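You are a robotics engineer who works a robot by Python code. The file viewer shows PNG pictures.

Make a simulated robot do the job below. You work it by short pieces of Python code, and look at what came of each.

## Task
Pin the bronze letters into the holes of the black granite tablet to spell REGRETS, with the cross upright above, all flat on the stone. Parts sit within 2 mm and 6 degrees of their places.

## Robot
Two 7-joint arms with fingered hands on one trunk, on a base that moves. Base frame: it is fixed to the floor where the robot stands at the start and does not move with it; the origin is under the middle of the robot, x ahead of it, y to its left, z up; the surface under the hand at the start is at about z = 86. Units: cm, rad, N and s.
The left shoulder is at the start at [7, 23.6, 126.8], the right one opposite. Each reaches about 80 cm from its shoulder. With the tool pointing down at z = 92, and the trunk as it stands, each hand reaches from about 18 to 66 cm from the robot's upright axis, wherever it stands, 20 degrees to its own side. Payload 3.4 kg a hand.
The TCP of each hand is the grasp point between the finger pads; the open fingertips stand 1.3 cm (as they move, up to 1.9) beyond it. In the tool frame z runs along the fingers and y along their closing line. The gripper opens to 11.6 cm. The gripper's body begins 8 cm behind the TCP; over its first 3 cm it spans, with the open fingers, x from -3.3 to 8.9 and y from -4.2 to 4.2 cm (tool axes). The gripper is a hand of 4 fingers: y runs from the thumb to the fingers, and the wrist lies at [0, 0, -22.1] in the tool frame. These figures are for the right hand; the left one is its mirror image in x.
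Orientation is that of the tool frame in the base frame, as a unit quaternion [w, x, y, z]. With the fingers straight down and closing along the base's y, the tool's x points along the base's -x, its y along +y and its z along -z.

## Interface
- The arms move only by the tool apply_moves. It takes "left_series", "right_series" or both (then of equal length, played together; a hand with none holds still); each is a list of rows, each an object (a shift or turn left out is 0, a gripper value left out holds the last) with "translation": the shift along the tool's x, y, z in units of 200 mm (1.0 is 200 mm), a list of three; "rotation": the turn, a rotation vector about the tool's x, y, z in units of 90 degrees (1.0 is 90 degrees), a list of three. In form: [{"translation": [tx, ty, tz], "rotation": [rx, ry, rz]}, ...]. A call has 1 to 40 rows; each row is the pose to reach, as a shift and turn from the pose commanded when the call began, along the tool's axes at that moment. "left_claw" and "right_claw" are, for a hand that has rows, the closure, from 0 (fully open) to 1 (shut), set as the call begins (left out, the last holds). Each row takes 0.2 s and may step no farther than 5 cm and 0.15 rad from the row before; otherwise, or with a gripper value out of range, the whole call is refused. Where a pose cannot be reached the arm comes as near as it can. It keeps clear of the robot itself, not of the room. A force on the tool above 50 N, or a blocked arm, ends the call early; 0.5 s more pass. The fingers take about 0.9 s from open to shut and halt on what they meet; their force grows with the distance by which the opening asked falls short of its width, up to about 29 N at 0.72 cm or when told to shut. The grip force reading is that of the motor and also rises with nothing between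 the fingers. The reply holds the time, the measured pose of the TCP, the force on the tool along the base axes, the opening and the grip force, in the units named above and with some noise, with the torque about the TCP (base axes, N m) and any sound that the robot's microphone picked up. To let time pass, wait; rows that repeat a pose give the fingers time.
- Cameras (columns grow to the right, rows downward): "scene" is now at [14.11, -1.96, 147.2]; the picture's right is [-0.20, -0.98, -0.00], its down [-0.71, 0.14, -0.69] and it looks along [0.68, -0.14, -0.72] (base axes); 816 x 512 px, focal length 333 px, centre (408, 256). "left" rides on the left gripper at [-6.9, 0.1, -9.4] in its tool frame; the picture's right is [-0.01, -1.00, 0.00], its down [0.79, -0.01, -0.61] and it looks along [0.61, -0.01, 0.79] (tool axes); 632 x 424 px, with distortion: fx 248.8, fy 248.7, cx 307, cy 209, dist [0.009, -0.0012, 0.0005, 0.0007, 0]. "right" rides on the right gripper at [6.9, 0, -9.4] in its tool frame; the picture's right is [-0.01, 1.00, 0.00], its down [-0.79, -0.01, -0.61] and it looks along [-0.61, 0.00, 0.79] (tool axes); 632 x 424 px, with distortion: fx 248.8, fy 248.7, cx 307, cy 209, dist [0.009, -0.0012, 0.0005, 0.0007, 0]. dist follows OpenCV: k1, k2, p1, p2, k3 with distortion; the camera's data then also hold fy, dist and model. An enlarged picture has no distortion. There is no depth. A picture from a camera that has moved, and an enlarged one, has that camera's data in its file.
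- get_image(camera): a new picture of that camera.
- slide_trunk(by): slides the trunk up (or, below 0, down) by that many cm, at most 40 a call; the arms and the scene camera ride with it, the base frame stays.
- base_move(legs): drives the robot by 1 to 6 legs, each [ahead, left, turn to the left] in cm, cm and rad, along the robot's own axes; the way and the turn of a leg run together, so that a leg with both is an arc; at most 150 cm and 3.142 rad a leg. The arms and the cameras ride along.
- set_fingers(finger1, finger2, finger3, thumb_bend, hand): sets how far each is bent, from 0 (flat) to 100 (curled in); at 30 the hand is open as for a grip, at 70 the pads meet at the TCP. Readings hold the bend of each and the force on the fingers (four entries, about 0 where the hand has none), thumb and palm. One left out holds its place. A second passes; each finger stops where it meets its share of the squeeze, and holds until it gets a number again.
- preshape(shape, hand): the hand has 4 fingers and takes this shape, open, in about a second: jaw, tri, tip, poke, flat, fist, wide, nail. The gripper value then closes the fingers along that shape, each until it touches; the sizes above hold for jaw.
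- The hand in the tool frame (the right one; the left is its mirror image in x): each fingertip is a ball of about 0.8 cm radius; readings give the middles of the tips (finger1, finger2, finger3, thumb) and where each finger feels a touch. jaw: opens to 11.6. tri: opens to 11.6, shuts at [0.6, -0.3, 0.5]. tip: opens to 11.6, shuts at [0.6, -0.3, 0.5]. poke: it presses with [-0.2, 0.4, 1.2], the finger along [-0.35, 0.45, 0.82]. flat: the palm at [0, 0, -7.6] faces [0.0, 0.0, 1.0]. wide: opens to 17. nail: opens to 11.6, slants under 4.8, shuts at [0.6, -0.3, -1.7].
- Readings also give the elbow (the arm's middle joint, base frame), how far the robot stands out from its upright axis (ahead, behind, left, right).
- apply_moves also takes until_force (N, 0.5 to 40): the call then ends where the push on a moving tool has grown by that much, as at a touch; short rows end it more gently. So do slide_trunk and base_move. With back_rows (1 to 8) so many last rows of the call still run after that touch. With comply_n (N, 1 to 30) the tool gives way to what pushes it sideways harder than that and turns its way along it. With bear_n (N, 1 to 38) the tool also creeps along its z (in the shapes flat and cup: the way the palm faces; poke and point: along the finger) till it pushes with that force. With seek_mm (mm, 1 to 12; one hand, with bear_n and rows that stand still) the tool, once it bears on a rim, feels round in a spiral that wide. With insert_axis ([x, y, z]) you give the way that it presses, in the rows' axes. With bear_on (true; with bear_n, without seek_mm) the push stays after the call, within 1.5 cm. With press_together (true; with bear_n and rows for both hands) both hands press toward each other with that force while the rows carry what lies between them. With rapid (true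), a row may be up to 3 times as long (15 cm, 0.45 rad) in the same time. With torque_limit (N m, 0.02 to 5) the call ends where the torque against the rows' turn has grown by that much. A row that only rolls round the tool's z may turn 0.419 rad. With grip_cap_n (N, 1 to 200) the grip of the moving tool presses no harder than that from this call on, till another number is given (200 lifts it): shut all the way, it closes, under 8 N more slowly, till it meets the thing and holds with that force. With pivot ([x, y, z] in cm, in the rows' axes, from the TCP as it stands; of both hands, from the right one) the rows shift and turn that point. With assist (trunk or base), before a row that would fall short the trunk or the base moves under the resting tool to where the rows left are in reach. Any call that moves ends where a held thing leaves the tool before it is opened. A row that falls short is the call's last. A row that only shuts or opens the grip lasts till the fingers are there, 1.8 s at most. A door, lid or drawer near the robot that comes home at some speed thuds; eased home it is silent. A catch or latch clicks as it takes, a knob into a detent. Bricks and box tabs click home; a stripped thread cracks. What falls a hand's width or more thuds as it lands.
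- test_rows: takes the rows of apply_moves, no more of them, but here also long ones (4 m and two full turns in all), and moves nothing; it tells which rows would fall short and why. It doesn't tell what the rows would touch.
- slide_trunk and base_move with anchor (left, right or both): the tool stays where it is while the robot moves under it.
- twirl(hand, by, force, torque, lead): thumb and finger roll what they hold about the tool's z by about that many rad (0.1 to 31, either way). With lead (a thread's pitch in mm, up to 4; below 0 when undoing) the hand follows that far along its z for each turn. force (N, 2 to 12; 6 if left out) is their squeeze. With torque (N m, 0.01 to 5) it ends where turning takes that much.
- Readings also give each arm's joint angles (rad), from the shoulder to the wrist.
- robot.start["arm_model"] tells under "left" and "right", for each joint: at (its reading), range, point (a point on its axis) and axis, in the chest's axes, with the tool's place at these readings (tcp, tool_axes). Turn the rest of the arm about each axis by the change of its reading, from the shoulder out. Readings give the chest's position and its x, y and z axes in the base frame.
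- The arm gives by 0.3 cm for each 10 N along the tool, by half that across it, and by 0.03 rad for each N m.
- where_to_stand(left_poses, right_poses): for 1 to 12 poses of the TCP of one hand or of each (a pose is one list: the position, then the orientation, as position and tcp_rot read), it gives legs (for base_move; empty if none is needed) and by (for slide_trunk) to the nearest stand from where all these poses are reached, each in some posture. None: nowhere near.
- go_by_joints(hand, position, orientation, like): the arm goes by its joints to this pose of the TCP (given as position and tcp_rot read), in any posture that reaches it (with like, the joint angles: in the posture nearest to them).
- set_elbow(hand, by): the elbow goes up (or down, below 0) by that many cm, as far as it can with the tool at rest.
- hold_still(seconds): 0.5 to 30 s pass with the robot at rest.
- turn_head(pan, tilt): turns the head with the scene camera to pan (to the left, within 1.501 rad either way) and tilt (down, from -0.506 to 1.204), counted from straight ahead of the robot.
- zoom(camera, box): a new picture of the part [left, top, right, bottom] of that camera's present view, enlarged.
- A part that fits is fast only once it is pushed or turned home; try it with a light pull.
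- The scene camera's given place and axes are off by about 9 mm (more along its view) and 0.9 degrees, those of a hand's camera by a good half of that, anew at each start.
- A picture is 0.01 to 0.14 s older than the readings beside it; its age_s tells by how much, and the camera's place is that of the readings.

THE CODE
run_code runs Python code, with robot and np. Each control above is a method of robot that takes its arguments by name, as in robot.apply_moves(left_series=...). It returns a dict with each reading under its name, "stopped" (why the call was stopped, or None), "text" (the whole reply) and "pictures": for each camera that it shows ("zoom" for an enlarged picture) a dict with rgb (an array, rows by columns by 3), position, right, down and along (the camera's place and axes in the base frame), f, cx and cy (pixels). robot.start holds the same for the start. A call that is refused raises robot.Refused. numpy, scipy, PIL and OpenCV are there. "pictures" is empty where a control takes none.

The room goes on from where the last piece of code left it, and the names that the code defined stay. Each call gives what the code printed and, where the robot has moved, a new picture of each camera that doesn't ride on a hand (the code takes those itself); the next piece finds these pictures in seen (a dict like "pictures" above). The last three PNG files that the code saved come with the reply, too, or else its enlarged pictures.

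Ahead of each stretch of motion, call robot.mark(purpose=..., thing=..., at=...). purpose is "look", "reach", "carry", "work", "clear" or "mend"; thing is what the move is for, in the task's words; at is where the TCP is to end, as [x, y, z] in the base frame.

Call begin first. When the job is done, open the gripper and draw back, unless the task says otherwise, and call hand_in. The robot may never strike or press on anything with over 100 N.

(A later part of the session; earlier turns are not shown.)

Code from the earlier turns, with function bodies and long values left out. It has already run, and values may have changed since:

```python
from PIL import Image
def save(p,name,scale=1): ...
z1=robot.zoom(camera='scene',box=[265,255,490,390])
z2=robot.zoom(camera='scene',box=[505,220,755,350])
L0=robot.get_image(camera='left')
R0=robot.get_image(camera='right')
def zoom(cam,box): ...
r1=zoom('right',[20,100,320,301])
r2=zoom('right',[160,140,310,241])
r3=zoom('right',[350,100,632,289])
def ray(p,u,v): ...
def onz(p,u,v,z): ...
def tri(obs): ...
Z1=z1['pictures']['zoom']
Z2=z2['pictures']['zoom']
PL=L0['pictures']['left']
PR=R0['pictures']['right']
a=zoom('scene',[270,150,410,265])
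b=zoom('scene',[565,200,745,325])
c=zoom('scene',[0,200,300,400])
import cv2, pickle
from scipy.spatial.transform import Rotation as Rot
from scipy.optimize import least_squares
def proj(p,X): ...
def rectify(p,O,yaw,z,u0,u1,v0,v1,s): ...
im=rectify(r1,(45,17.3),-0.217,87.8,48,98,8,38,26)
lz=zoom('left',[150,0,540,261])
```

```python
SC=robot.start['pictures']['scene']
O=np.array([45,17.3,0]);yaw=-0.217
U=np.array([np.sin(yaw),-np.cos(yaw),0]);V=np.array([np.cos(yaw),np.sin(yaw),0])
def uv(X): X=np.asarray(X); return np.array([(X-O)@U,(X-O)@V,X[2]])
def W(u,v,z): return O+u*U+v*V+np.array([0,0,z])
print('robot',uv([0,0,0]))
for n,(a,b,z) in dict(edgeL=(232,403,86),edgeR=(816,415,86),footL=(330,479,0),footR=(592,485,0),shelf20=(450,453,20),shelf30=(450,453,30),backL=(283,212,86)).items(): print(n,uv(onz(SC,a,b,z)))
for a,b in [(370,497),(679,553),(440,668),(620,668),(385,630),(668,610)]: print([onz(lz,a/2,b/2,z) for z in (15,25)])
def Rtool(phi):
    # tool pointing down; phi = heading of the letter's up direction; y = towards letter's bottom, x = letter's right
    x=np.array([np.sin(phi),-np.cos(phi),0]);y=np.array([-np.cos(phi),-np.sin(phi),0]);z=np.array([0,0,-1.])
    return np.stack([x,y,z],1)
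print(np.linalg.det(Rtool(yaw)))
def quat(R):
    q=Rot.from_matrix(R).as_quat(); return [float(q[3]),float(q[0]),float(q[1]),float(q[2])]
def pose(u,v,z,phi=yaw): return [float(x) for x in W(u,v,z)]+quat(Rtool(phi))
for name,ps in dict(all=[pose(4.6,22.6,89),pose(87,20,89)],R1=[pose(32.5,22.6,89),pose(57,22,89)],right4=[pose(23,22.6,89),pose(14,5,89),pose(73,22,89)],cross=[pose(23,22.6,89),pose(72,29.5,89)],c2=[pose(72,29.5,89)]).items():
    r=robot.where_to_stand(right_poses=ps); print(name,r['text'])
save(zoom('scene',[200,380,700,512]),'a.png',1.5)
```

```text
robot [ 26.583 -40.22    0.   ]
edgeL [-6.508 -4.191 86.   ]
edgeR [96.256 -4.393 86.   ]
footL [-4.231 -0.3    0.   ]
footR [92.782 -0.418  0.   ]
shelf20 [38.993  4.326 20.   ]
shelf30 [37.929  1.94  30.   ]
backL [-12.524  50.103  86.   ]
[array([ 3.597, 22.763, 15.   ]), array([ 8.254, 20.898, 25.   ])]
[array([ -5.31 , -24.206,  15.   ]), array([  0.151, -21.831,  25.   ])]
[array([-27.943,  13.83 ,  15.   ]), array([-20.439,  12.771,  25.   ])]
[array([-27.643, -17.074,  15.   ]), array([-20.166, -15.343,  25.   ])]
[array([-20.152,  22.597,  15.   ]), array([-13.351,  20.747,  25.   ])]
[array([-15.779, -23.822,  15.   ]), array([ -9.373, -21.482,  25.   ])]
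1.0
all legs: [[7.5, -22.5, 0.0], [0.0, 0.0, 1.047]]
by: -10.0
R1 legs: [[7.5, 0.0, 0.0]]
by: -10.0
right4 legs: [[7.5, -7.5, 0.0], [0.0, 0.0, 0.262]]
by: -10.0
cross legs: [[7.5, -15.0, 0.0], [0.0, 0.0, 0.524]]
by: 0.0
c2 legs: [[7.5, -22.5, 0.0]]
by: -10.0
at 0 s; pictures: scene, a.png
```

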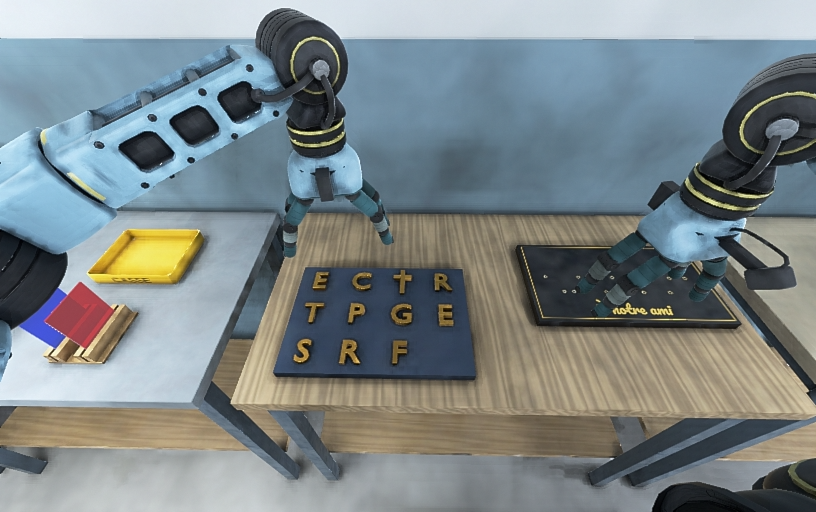

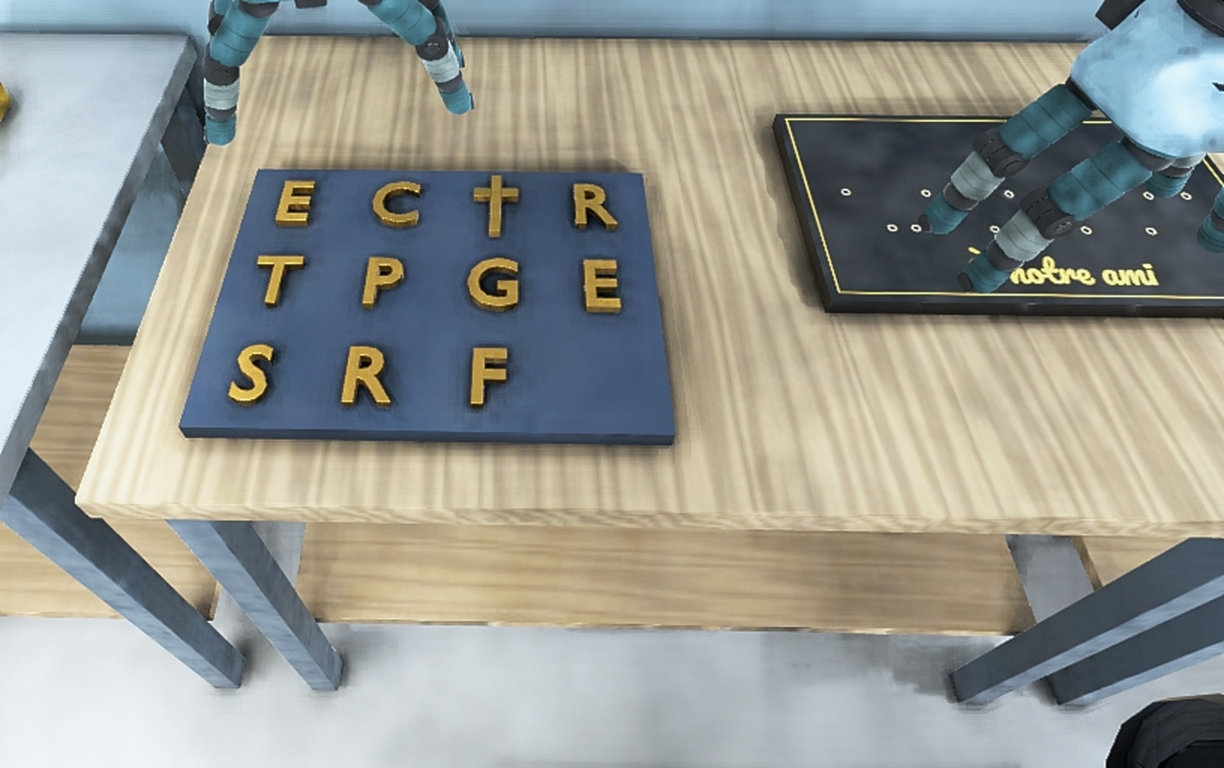

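```python
AM=robot.start['arm_model']
def fk(side,q):
    m=AM[side];R=np.eye(3);t=np.zeros(3);pts=[]
    for i in range(7):
        a=np.array(m['axis'][i]);a=a/np.linalg.norm(a);p=np.array(m['point'][i])
        pts.append(R@p+t)
        Ri=Rot.from_rotvec(a*(q[i]-m['at'][i])).as_matrix()
        t=R@(p-Ri@p)+t;R=R@Ri
    return R@np.array(m['tcp'])+t, R@np.array(m['tool_axes']).T, np.array(pts)
def Rz(a): return Rot.from_rotvec([0,0,a]).as_matrix()
def ik(side,P,R,q0,w=0.3):
    lo,hi=np.array(AM[side]['range']).T
    def f(q):
        p,r,_=fk(side,q)
        return np.r_[p-P,30*Rot.from_matrix(r@R.T).as_rotvec(),w*(q-q0)]
    s=least_squares(f,np.clip(q0,lo+.06,hi-.06),bounds=(lo+.05,hi-.05))
    return s.x,np.linalg.norm(s.fun[:6])
tg=dict(R1=(32.5,22.6),h1=(57,22),E=(32.5,13.9),G=(23.3,13.9),h3=(68,22),R2=(14,5),E2=(4.6,22.6),h5=(78,22),T=(4.6,13.9),S=(4.6,5),h7=(87,22.3),hc=(72,29.5))
for (su,sv,hd,dz) in [(32,-32,50,-6),(29,-31,60,-6)]:
    h=np.radians(hd)+yaw;C=W(su,sv,126.85+dz);print(su,sv,hd,C,h)
    q=np.array(AM['right']['at'])
    for n,(u,v) in tg.items():
        P=Rz(h).T@(W(u,v,88.6)-C);R=Rz(h).T@Rtool(yaw)
        q,e=ik('right',P,R,q)
        print(n,P.round(0),q.round(2),round(e,2),uv(Rz(h)@fk('right',q)[2][3]+C).round(0))
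```

```text
32 -32 50 [  6.861  -7.06  120.85 ] 0.6556646259971648
R1 [ 35. -42. -32.] [ 0.21  1.72 -0.63  2.04 -1.63  1.14  1.29] 0.01 [ 58.  12. 124.]
h1 [ 16. -57. -32.] [ 0.62  2.25 -1.53  1.98 -1.21  0.71  0.45] 0.01 [ 63.   2. 133.]
E [ 29. -35. -32.] [ 0.79  1.75 -1.24  2.36 -1.8   1.17  1.56] 0.01 [ 60.  11. 123.]
G [ 36. -30. -32.] [ 0.9   1.36 -1.21  2.19 -1.85  1.41  1.7 ] 0.0 [ 53.  15. 116.]
h3 [  7. -65. -32.] [ 1.31  2.38 -1.87  1.71 -1.43  1.08  0.13] 0.01 [ 69.  -5. 125.]
R2 [ 38. -17. -32.] [ 1.38  0.93 -1.71  2.13 -1.82  1.38  2.1 ] 0.01 [ 41.  17. 117.]
E2 [ 56. -24. -32.] [ 1.39  0.67 -1.61  1.23 -1.65  1.38  1.45] 0.01 [ 34.  16. 117.]
h5 [ -1. -71. -32.] [ 1.52  2.38 -1.91  1.32 -1.44  1.22 -0.22] 0.01 [ 69.  -5. 121.]
T [ 50. -18. -32.] [ 1.51  0.67 -1.8   1.55 -1.61  1.3   1.76] 0.01 [ 34.  16. 119.]
S [ 45. -11. -32.] [ 1.51  0.6  -1.81  1.75 -1.67  1.31  2.04] 0.0 [ 32.  16. 119.]
h7 [ -7. -77. -32.] [ 1.75  2.2  -1.95  0.7  -1.46  1.34 -0.62] 0.03 [ 67.  -0. 117.]
hc [  9. -73. -32.] [ 1.69  2.17 -1.92  1.23 -1.55  1.32 -0.06] 0.01 [ 67.   0. 118.]
29 -31 60 [  8.483  -4.346 120.85 ] 0.8301975511965977
R1 [ 24. -48. -32.] [ 0.46  2.13 -1.2   2.19 -1.47  0.77  1.18] 0.01 [ 51.  12. 132.]
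h1 [  2. -60. -32.] [ 0.94  2.5  -1.91  1.91 -1.21  0.76  0.21] 0.01 [ 59.   0. 132.]
E [ 19. -41. -32.] [ 1.05  2.17 -1.68  2.46 -1.81  1.02  1.39] 0.91 [ 57.   8. 127.]
G [ 27. -36. -32.] [ 1.12  1.81 -1.58  2.41 -1.84  1.2   1.69] 0.0 [ 51.  15. 122.]
h3 [ -7. -65. -32.] [ 1.11  2.52 -2.05  1.54 -1.06  0.88 -0.21] 0.02 [ 60.  -1. 129.]
R2 [ 31. -24. -32.] [ 1.35  1.31 -1.76  2.4  -1.91  1.35  2.18] 0.02 [ 40.  20. 118.]
E2 [ 48. -34. -32.] [ 1.39  1.11 -1.66  1.63 -1.66  1.33  1.58] 0.01 [ 34.  20. 118.]
h5 [-16. -70. -32.] [ 1.53  2.52 -1.99  1.03 -1.31  1.22 -0.5 ] 0.02 [ 62.  -2. 120.]
T [ 44. -27. -32.] [ 1.54  1.08 -1.85  1.9  -1.69  1.28  1.88] 0.02 [ 33.  20. 120.]
S [ 39. -19. -32.] [ 1.52  0.96 -1.85  2.08 -1.76  1.3   2.19] 0.0 [ 30.  20. 119.]
h7 [-24. -75. -32.] [ 1.85  2.23 -1.8   0.21 -1.61  1.36 -0.95] 2.27 [ 59.   6. 116.]
hc [ -7. -74. -32.] [ 1.79  2.39 -1.83  1.01 -1.65  1.4  -0.3 ] 0.01 [ 60.   2. 116.]
at 0 s; pictures: none, as the robot has not moved
```

```python
LOG=[]
def show(r,side='right'):
    print('t',r['time'],'stop',r['stopped'],'| pos',r[side+'_position'],'uv',uv(r[side+'_position']).round(2),'q',r[side+'_tcp_rot'],'F',r[side+'_contact_force'],'M',r[side+'_moment'],'w',r[side+'_grip_width'],'gf',r[side+'_gripper_force'])
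    print('   tips',r[side+'_fingertips'],'ff',r[side+'_finger forces'],'bend',r[side+'_bend'],'j',r[side+'_joint angles'],'elb',r[side+'_elbow'])
    std=set(robot.start.keys())
    ex={k:v for k,v in r.items() if k not in std}
    if ex: print('   extra',ex)
    LOG.append({k:v for k,v in r.items() if k!='pictures'})
th=np.radians(45)+yaw; d=W(34.5,-31.5,0)[:2]
A=np.array([[np.sin(th),-(1-np.cos(th))],[1-np.cos(th),np.sin(th)]])/th
al=np.linalg.solve(A,d);print(d,al,th)
robot.mark(purpose='reach',thing='bronze letter R',at=[float(x) for x in W(32.5,22.6,100)])
r=robot.base_move(legs=[[float(al[0]),float(al[1]),float(th)]]);print(r['text'])
VIEWS=[dict(name='start',cam='right',p=PR,r={k:v for k,v in robot.start.items() if k not in('pictures','arm_model')})]
def snap(name,r,cam='right'):
    g=robot.get_image(camera=cam)['pictures'][cam]
    VIEWS.append(dict(name=name,cam=cam,p=g,r={k:v for k,v in r.items() if k!='pictures'}));return g
g=snap('afterbase',r);save(g,'a.png',2);print({a:b for a,b in g.items() if a!='rgb'})
```

```text
[ 6.811 -9.609] [  3.896 -11.284] 0.5683981633974483
time: 2.1
left_position: [46.69, 17.51, 116.48]
left_tcp_rot: [-0.002, -0.271, 0.963, 0.0]
left_contact_force: [0.8, 0.1, 0.2]
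left_moment: [0.07, 0.0, -0.02]
left_grip_width: 11.57
left_gripper_force: 0.0
left_shape: jaw
left_bend: [30.0, 30.0, 30.0, 30.0]
left_finger forces: [0.0, 0.0, 0.0, 0.1, 0.0, 0.1]
left_fingertips: [[-1.88, 6.58, 0.48], [1.93, 6.58, 0.52], [1.92, -6.57, 0.48], [-1.83, -6.65, 0.56]]
left_joint angles: [1.698, 0.264, -1.363, 1.407, -1.487, 1.827, -0.405]
left_elbow: [21.12, 32.07, 130.68]
right_position: [52.34, -22.05, 115.18]
right_tcp_rot: [0.0, -0.271, 0.963, 0.0]
right_contact_force: [-0.3, -0.5, 0.6]
right_moment: [0.03, 0.01, 0.02]
right_grip_width: 11.59
right_gripper_force: 0.0
right_shape: jaw
right_bend: [30.0, 30.0, 30.0, 30.0]
right_finger forces: [0.0, 0.1, 0.0, 0.0, 0.1, 0.0]
right_fingertips: [[1.95, 6.65, 0.47], [-1.82, 6.62, 0.44], [-1.93, -6.61, 0.47], [1.83, -6.55, 0.47]]
right_joint angles: [0.539, 1.784, -0.22, 2.279, -1.216, 1.693, 2.222]
right_elbow: [38.53, -49.01, 132.64]
trunk travel left (down, up): [-77.5, 16.5]
robot x, y, heading: [6.44, -9.62, 0.548]
stands out: [57.8, 26.3, 34.8, 57.8]
chest position: [7.09, -9.39, 126.89]
chest axes: [[0.8536, 0.5208, -0.0017], [-0.5208, 0.8537, 0.0007], [0.0018, 0.0003, 1.0]]
head pan, tilt: [-0.199, 0.801]
{'position': array([ 46.51, -25.51, 124.56]), 'right': array([-0.513,  0.858, -0.001]), 'down': array([0.683, 0.409, 0.606]), 'along': array([ 0.52 ,  0.31 , -0.796]), 'f': 248.8, 'cx': 307.0, 'cy': 209.0, 'fy': 248.7, 'dist': array([ 0.009, -0.001,  0.001,  0.001,  0.   ]), 'model': 'radial', 'age_s': 0.049}
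at 2 s; pictures: scene, a.png
```

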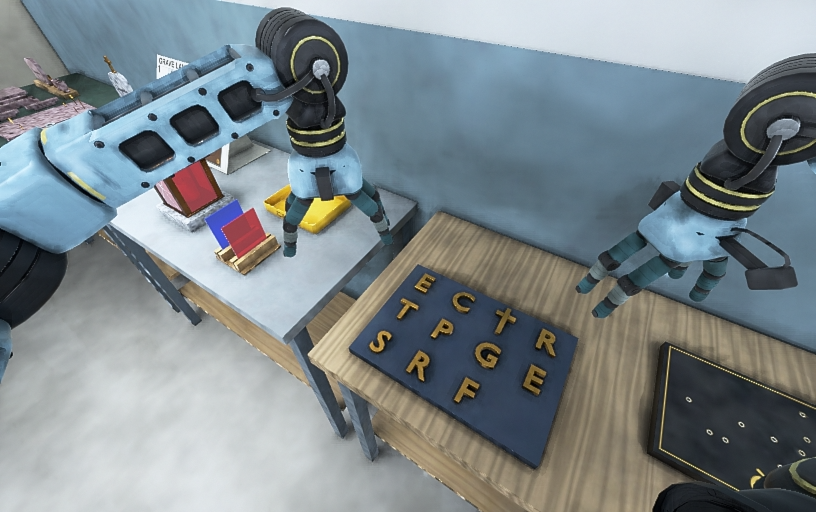

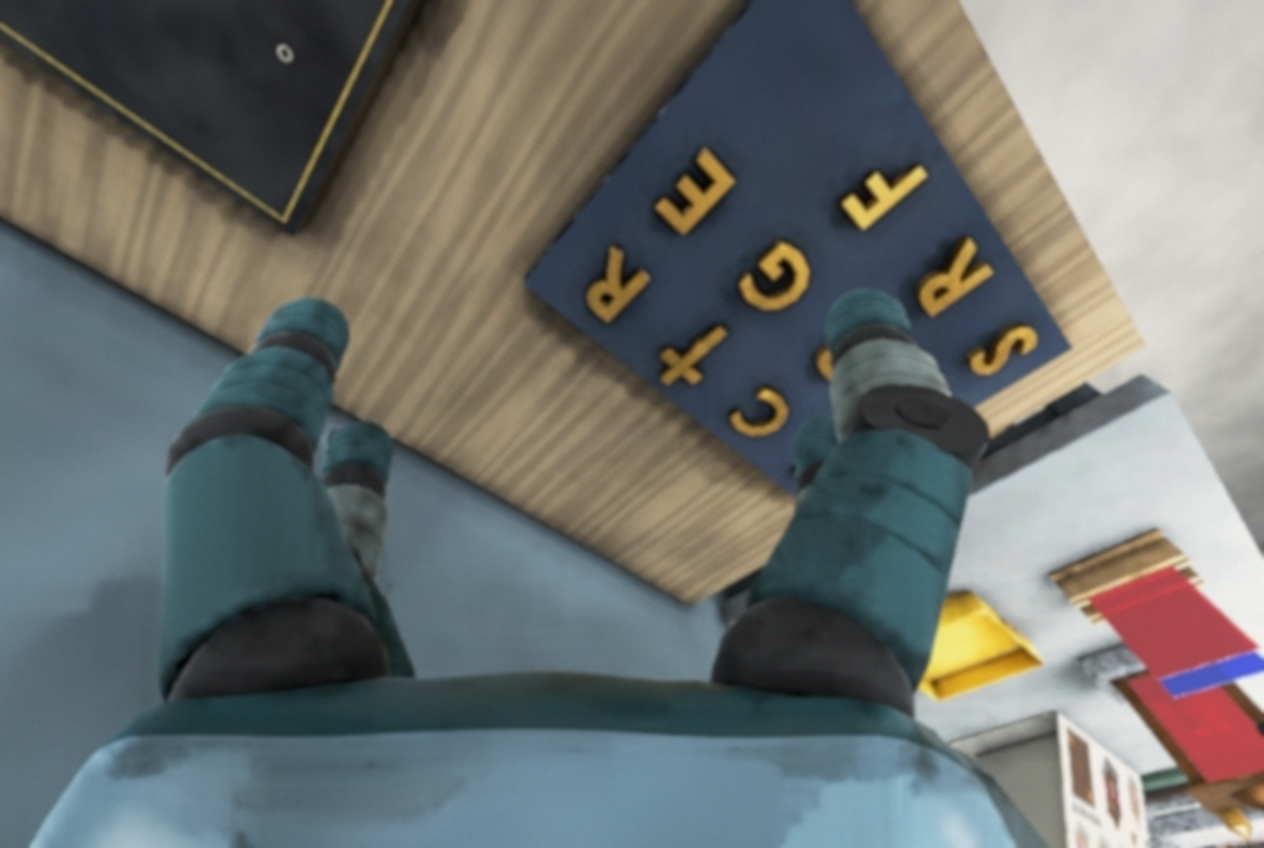

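```python
import time
def mosaic(cam,box=None,n=(3,3),S=3):
    Wd,Ht=(816,512) if cam=='scene' else (632,424)
    if box is None: box=[0,0,Wd,Ht]
    x0,y0,x1,y1=box
    base=robot.get_image(camera=cam)['pictures'][cam]
    out=dict(base);out.pop('dist',None);out.pop('fy',None)
    out['f']=base['f']*S;out['cx']=(base['cx']-x0)*S;out['cy']=(base['cy']-y0)*S
    w,h=int((x1-x0)*S),int((y1-y0)*S)
    acc=np.zeros((h,w,3),np.float32);wt=np.zeros((h,w),np.float32)
    uu,vv=np.meshgrid(np.arange(w,dtype=np.float32),np.arange(h,dtype=np.float32))
    tw,thh=(x1-x0)/n[0],(y1-y0)/n[1]
    for i in range(n[0]):
        for j in range(n[1]):
            b=[max(0,x0+i*tw-3),max(0,y0+j*thh-3),min(Wd,x0+(i+1)*tw+3),min(Ht,y0+(j+1)*thh+3)]
            z=zoom(cam,[int(round(x)) for x in b])
            k=z['f']/out['f']
            mx=((uu+.5-out['cx'])*k+z['cx']-.5).astype(np.float32);my=((vv+.5-out['cy'])*k+z['cy']-.5).astype(np.float32)
            H_,W_=z['rgb'].shape[:2]
            m=np.clip(np.minimum(np.minimum(mx,W_-1-mx),np.minimum(my,H_-1-my)),0,10)
            acc+=cv2.remap(np.ascontiguousarray(z['rgb']),mx,my,cv2.INTER_LINEAR).astype(np.float32)*m[...,None];wt+=m
    out['rgb']=(acc/np.maximum(wt,1e-6)[...,None]).clip(0,255).astype(np.uint8)
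    return out
t0=time.time()
V1=mosaic('right',[0,0,632,320],(3,2));print(time.time()-t0)
S1=mosaic('scene',[330,250,816,512],(3,3),4)
save(V1,'a.png');save(S1,'b.png')
r=robot.slide_trunk(by=-8);show(r)
r=robot.preshape(shape='tri',hand='right');show(r)
save(robot.get_image(camera='right')['pictures']['right'],'c.png',2)
```

```text
4.065526962280273
t 3.7 stop None | pos [52.34, -21.99, 107.24] uv [ 36.79  15.63 107.24] q [-0.001, -0.271, 0.963, 0.001] F [0.1, 0.0, -0.3] M [0.03, 0.02, 0.01] w 11.59 gf 0.1
   tips [[1.95, 6.65, 0.47], [-1.82, 6.62, 0.44], [-1.93, -6.61, 0.47], [1.83, -6.55, 0.47]] ff [0.0, 0.0, 0.0, 0.0, 0.0, 0.0] bend [30.0, 30.0, 30.0, 30.0] j [0.531, 1.791, -0.215, 2.278, -1.213, 1.689, 2.218] elb [38.69, -49.11, 124.85]
t 4.6 stop None | pos [52.38, -21.99, 107.21] uv [ 36.78  15.67 107.21] q [-0.001, -0.271, 0.963, 0.001] F [-0.1, -0.3, 0.1] M [0.02, -0.02, 0.04] w 11.59 gf 0.1
   tips [[1.95, 6.65, 0.47], [-1.82, 6.62, 0.44], [-1.93, -6.61, 0.47], [1.83, -6.55, 0.47]] ff [0.1, 0.1, 0.0, 0.0, 0.1, 0.0] bend [30.0, 30.0, 30.0, 30.0] j [0.531, 1.791, -0.213, 2.278, -1.213, 1.689, 2.218] elb [38.69, -49.11, 124.85]
at 5 s; pictures: scene, a.png, b.png, c.png
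```

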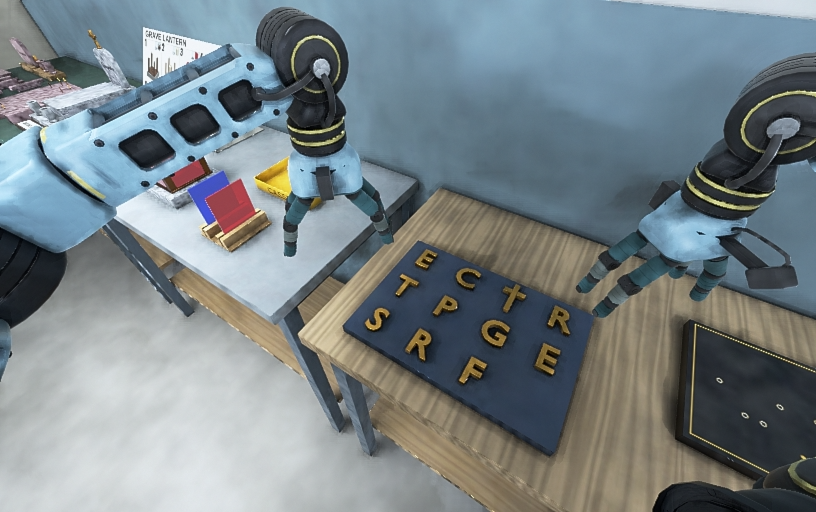

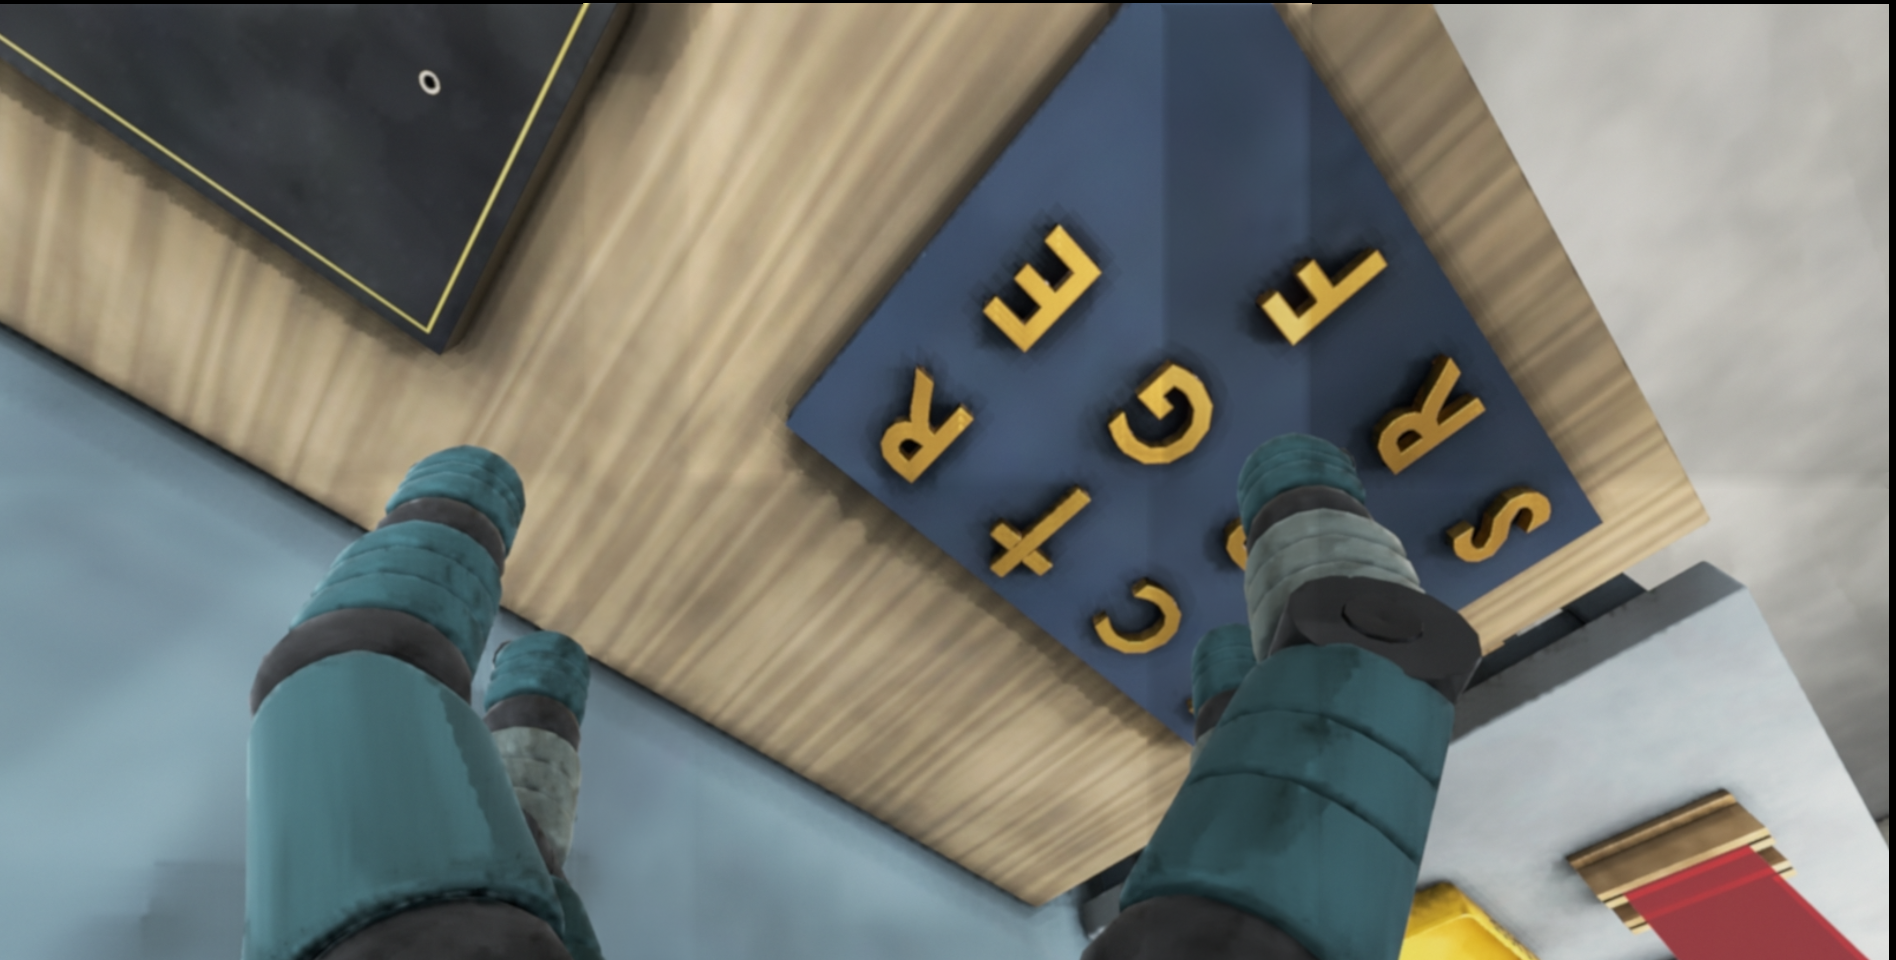

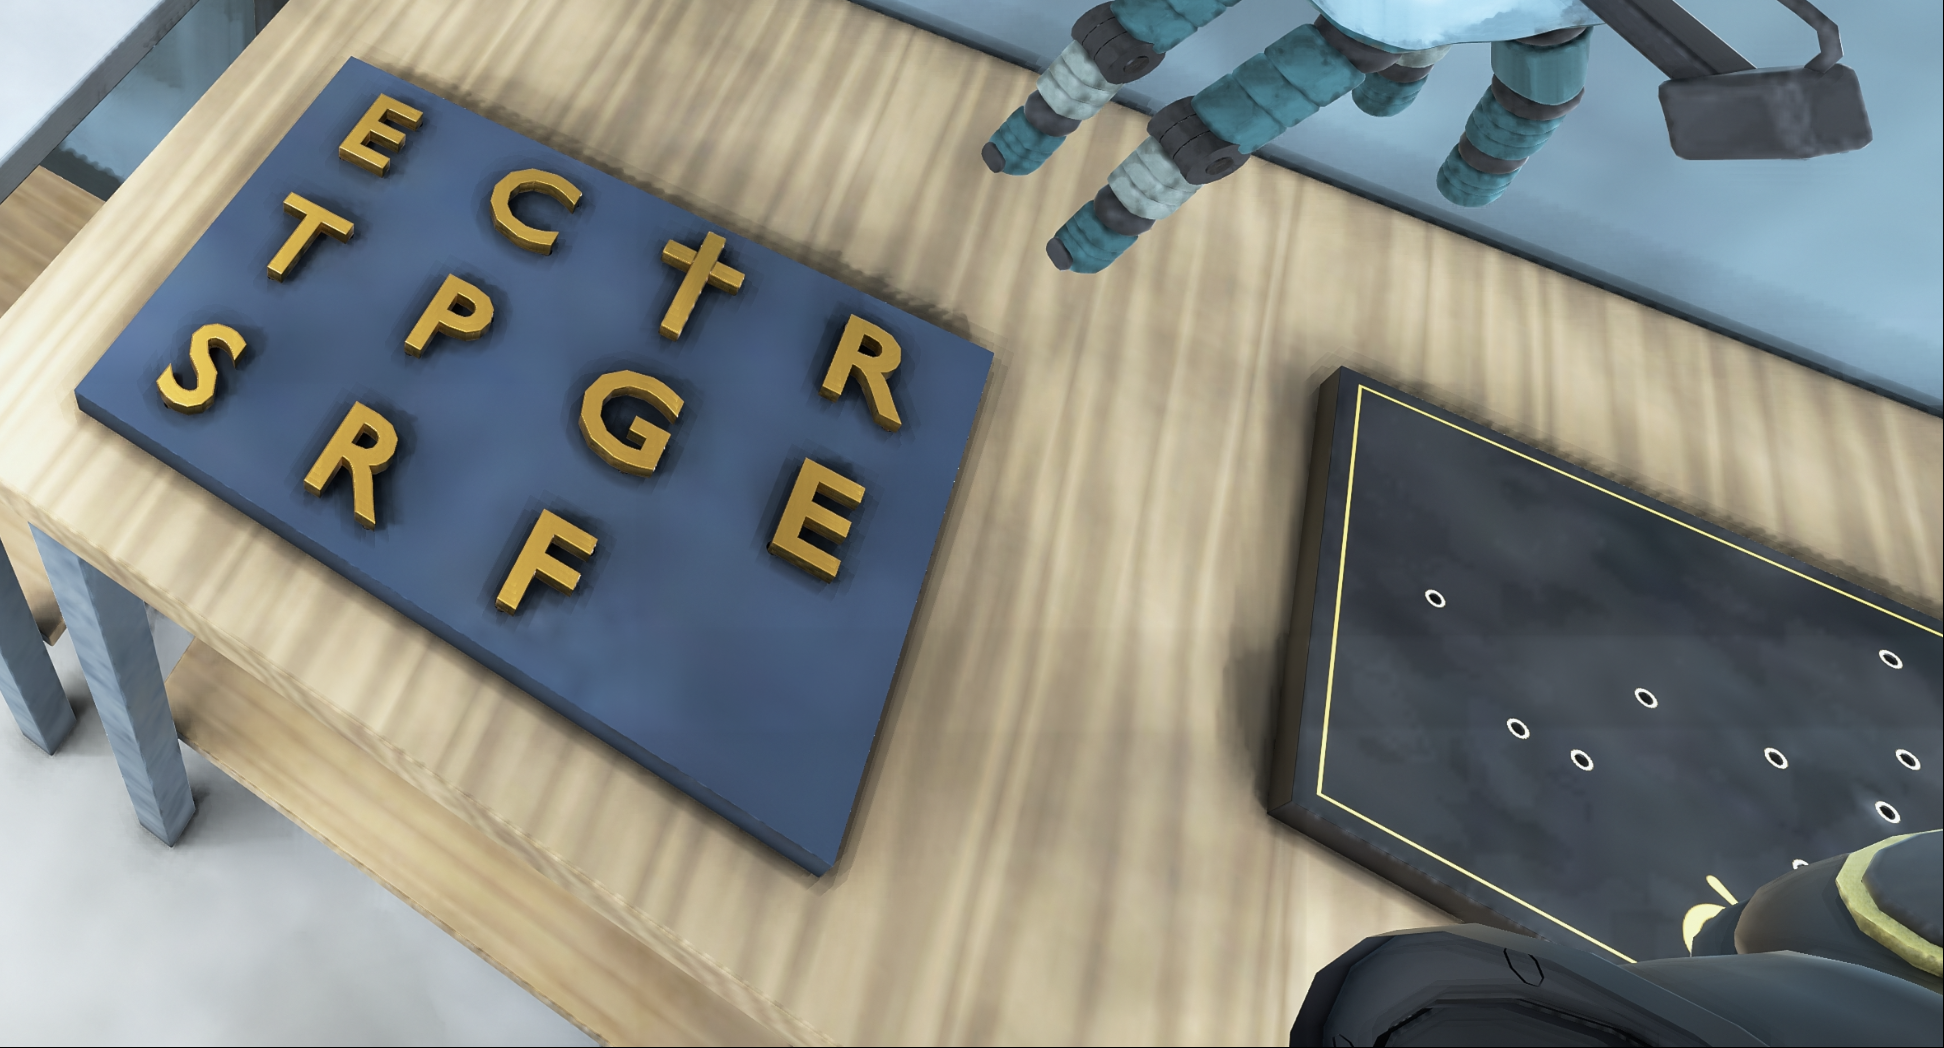

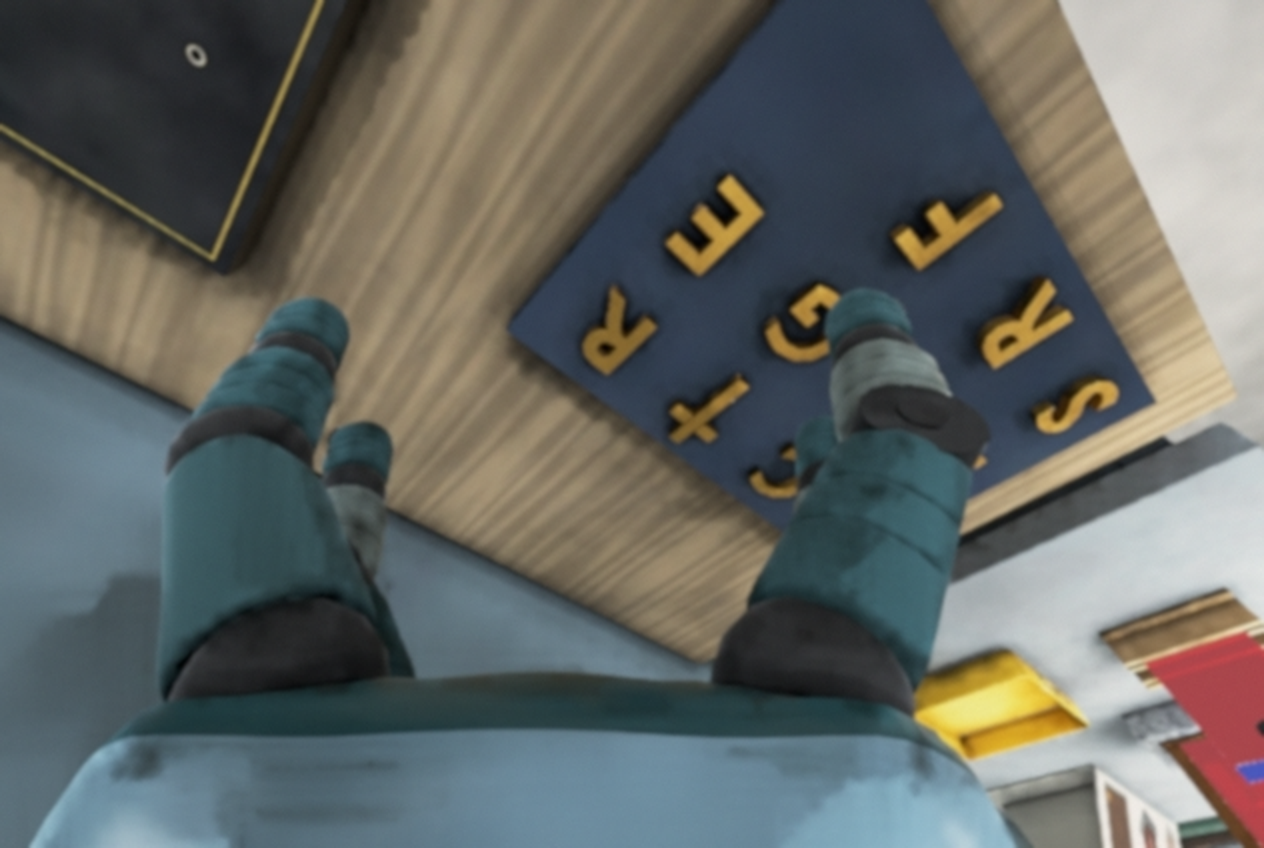

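```python
last=r
V2=mosaic('right',[0,0,632,320],(3,2));S2=mosaic('scene',[330,230,816,512],(3,3),4)
V2['r']=LOG[-1]
def Rq(q): return Rot.from_quat([q[1],q[2],q[3],q[0]]).as_matrix()
def cur(side='right',r=None):
    r=r or last
    return np.array(r[side+'_position']),Rq(r[side+'_tcp_rot'])
def rows_for(P0,R0,poses):
    out=[]
    for P,R in poses:
        out.append(dict(translation=[float(x) for x in R0.T@(P-P0)/20],rotation=[float(x) for x in Rot.from_matrix(R0.T@R).as_rotvec()/(np.pi/2)]))
    return out
def path(P0,R0,pts,R1,step=3.5,rstep=0.12,n=None,rnd=3.0,rot_end=1.0):
    # polyline with rounded corners, eased at both ends
    P=[np.array(P0,float)]+[np.array(p,float) for p in pts]
    D=[P[0]]
    for i in range(1,len(P)-1):
        a,b,c=P[i-1],P[i],P[i+1]
        k=min(rnd,np.linalg.norm(b-a)/2,np.linalg.norm(c-b)/2)
        p=b+(a-b)/np.linalg.norm(a-b)*k;q=b+(c-b)/np.linalg.norm(c-b)*k
        D+=[(1-t)**2*p+2*t*(1-t)*b+t*t*q for t in np.linspace(0,1,12)]
    D.append(P[-1]);D=np.array(D)
    s=np.r_[0,np.cumsum(np.linalg.norm(np.diff(D,axis=0),axis=1)+1e-9)]
    rv=Rot.from_matrix(R0.T@R1).as_rotvec()
    if n is None: n=int(max(2,np.ceil(1.3*s[-1]/step),np.ceil(1.3*np.linalg.norm(rv)/rstep/rot_end)))
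    t=np.arange(1,n+1)/n; e=0.45*t+0.55*(3*t*t-2*t**3)
    return [(np.array([np.interp(x*s[-1],s,D[:,j]) for j in range(3)]),R0@Rot.from_rotvec(rv*min(1,x/rot_end)).as_matrix()) for x in e]
def do(**kw):
    global last
    r=robot.apply_moves(**kw);last=r;show(r);return r
P0,R0_=cur();PL0,RL0=cur('left')
tgt=W(32.0,22.0,97.5)
pr=path(P0,R0_,[tgt],Rtool(yaw),n=10)
hd=0.548;C=np.array([6.8,-9.5,0])
ltgt=C+Rz(hd)@np.array([31,24,108.5])
pl=path(PL0,RL0,[ltgt],RL0,n=10)
rr=rows_for(P0,R0_,pr);rl=rows_for(PL0,RL0,pl)
print(robot.test_rows(right_series=rr,left_series=rl)['text'])
robot.mark(purpose='reach',thing='bronze letter R',at=[float(x) for x in tgt])
r=do(right_series=rr,left_series=rl,right_claw=0.42);show(r,'left')
V3=mosaic('right',[0,0,632,424],(3,3));V3['r']=LOG[-1];save(V3,'a.png',0.7)
```

```text
every row is in reach
left fingertips at the last pose, as now bent (base frame): [[18.7, 33.8, 108.0], [15.5, 31.8, 108.0], [22.4, 20.6, 108.0], [25.6, 22.5, 107.9]]
right fingertips at the last pose, as now bent (base frame): [[52.7, -19.2, 97.0], [53.5, -15.5, 97.0], [66.4, -18.3, 97.0], [65.6, -22.0, 97.0]]
t 7.8 stop None | pos [59.56, -18.85, 97.35] uv [32.17 22.   97.35] q [0.0, -0.627, 0.779, -0.001] F [-0.1, -0.7, -0.8] M [0.01, -0.03, -0.03] w 6.62 gf 0.1
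   tips [[1.8, 4.2, 0.54], [-1.86, 4.28, 0.52], [-1.9, -4.2, 0.47], [1.91, -4.19, 0.47]] ff [0.1, 0.0, 0.0, 0.0, 0.0, 0.0] bend [47.0, 47.0, 47.0, 47.0] j [0.531, 1.264, -0.38, 2.046, -1.738, 1.838, 1.353] elb [44.28, -44.34, 112.2]
   extra {"left joints allow a turn about the tool's z of": [2.618, -3.491], "right joints allow a turn about the tool's z of": [1.571, -4.363]}
t 7.8 stop None | pos [20.59, 27.2, 108.49] uv [ -4.41 -25.97 108.49] q [-0.002, -0.271, 0.963, 0.0] F [-1.3, -0.2, 0.7] M [0.0, -0.01, 0.02] w 11.57 gf 0.1
   tips [[-1.88, 6.58, 0.48], [1.93, 6.58, 0.52], [1.92, -6.57, 0.48], [-1.83, -6.65, 0.56]] ff [0.1, 0.0, 0.1, 0.0, 0.0, 0.0] bend [30.0, 30.0, 30.0, 30.0] j [1.777, 1.309, -1.302, 2.391, -1.182, 1.843, -0.428] elb [-4.89, 41.25, 121.49]
   extra {"left joints allow a turn about the tool's z of": [2.618, -3.491], "right joints allow a turn about the tool's z of": [1.571, -4.363]}
at 8 s; pictures: scene, a.png
```

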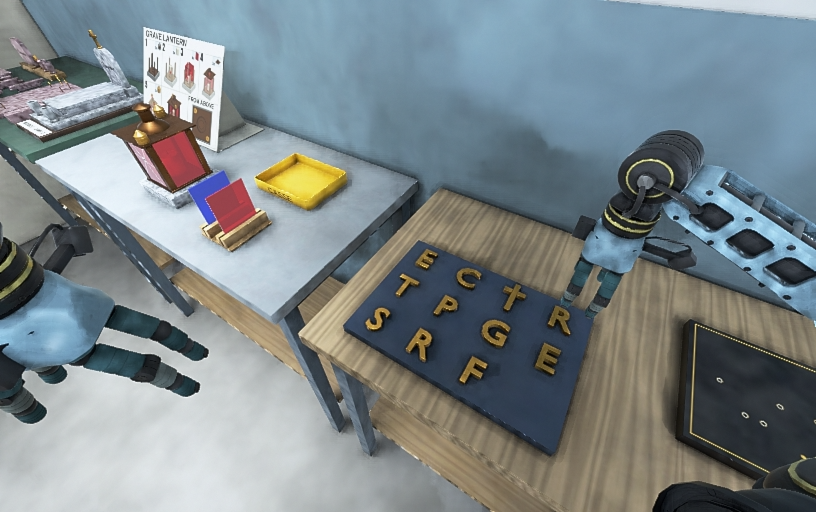

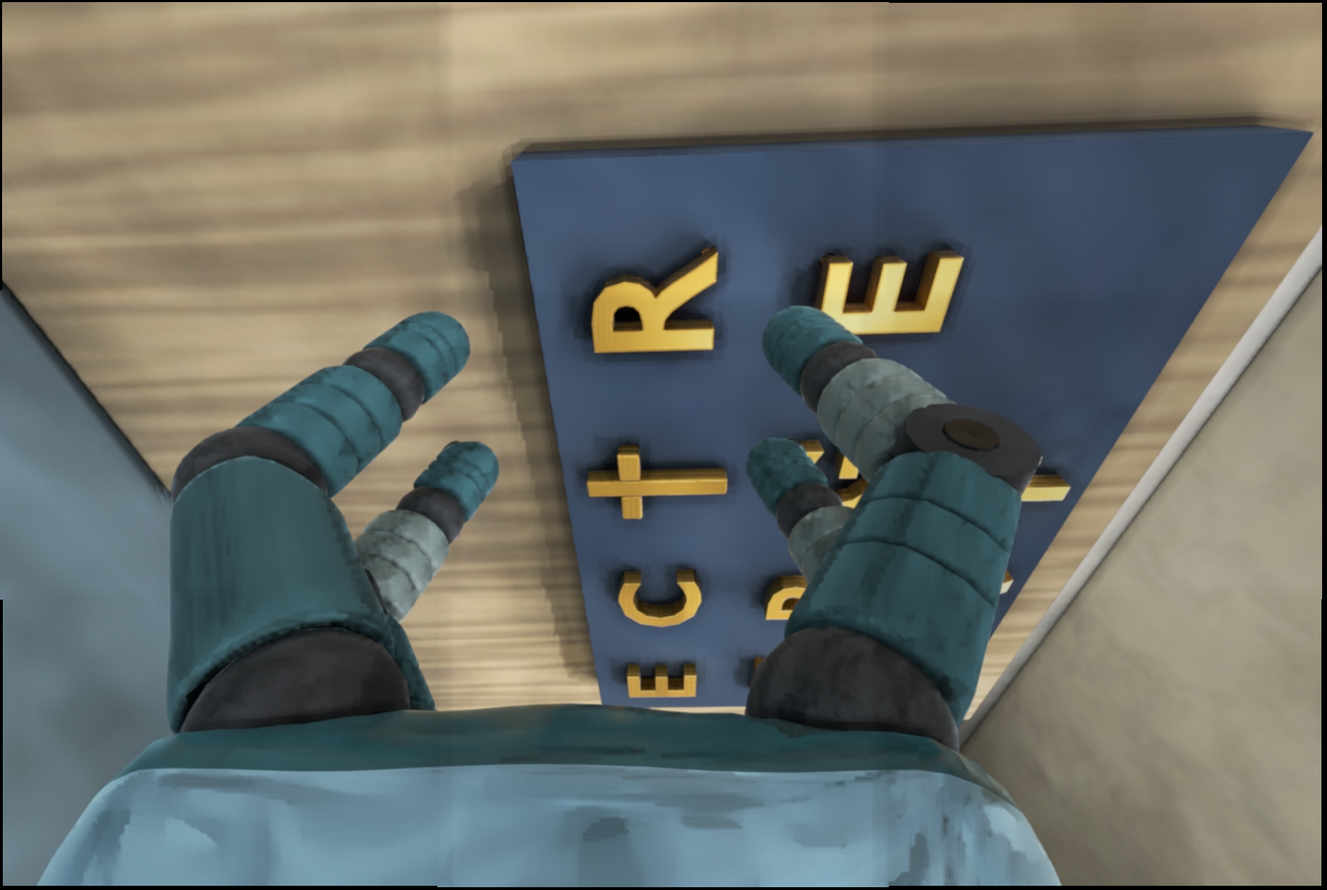

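```python
V3['r']=LOG[-2]
a=zoom('right',[255,100,361,171]);save(a,'a.png',2);A3=a
b=zoom('right',[370,105,476,176]);save(b,'b.png',2);B3=b
c=zoom('right',[255,195,361,266]);save(c,'c.png',2);C3=c
for v in (V1,V2,V3):
    Rc=np.stack([v['right'],v['down'],v['along']],1)
    rr_=v.get('r') or VIEWS[1]['r']
    P,R=cur('right',rr_)
    print(R.T@(v['position']-P),Rot.from_matrix(R.T@Rc).as_rotvec(degrees=True))
P,R=cur('right',robot.start);print(R.T@(PR['position']-P),Rot.from_matrix(R.T@np.stack([PR['right'],PR['down'],PR['along']],1)).as_rotvec(degrees=True))
print(a['f'],a['cx'],a['cy'])
```

```text
[ 6.779  0.088 -9.38 ] [-29.018 -29.406  87.043]
[ 6.846 -0.054 -9.391] [-29.119 -29.533  87.029]
[ 6.957  0.196 -9.372] [-29.009 -29.43   87.121]
[ 7.029  0.05  -9.396] [-29.182 -29.413  86.979]
1478.1 310.1 646.9
at 8 s; pictures: a.png, b.png, c.png
```

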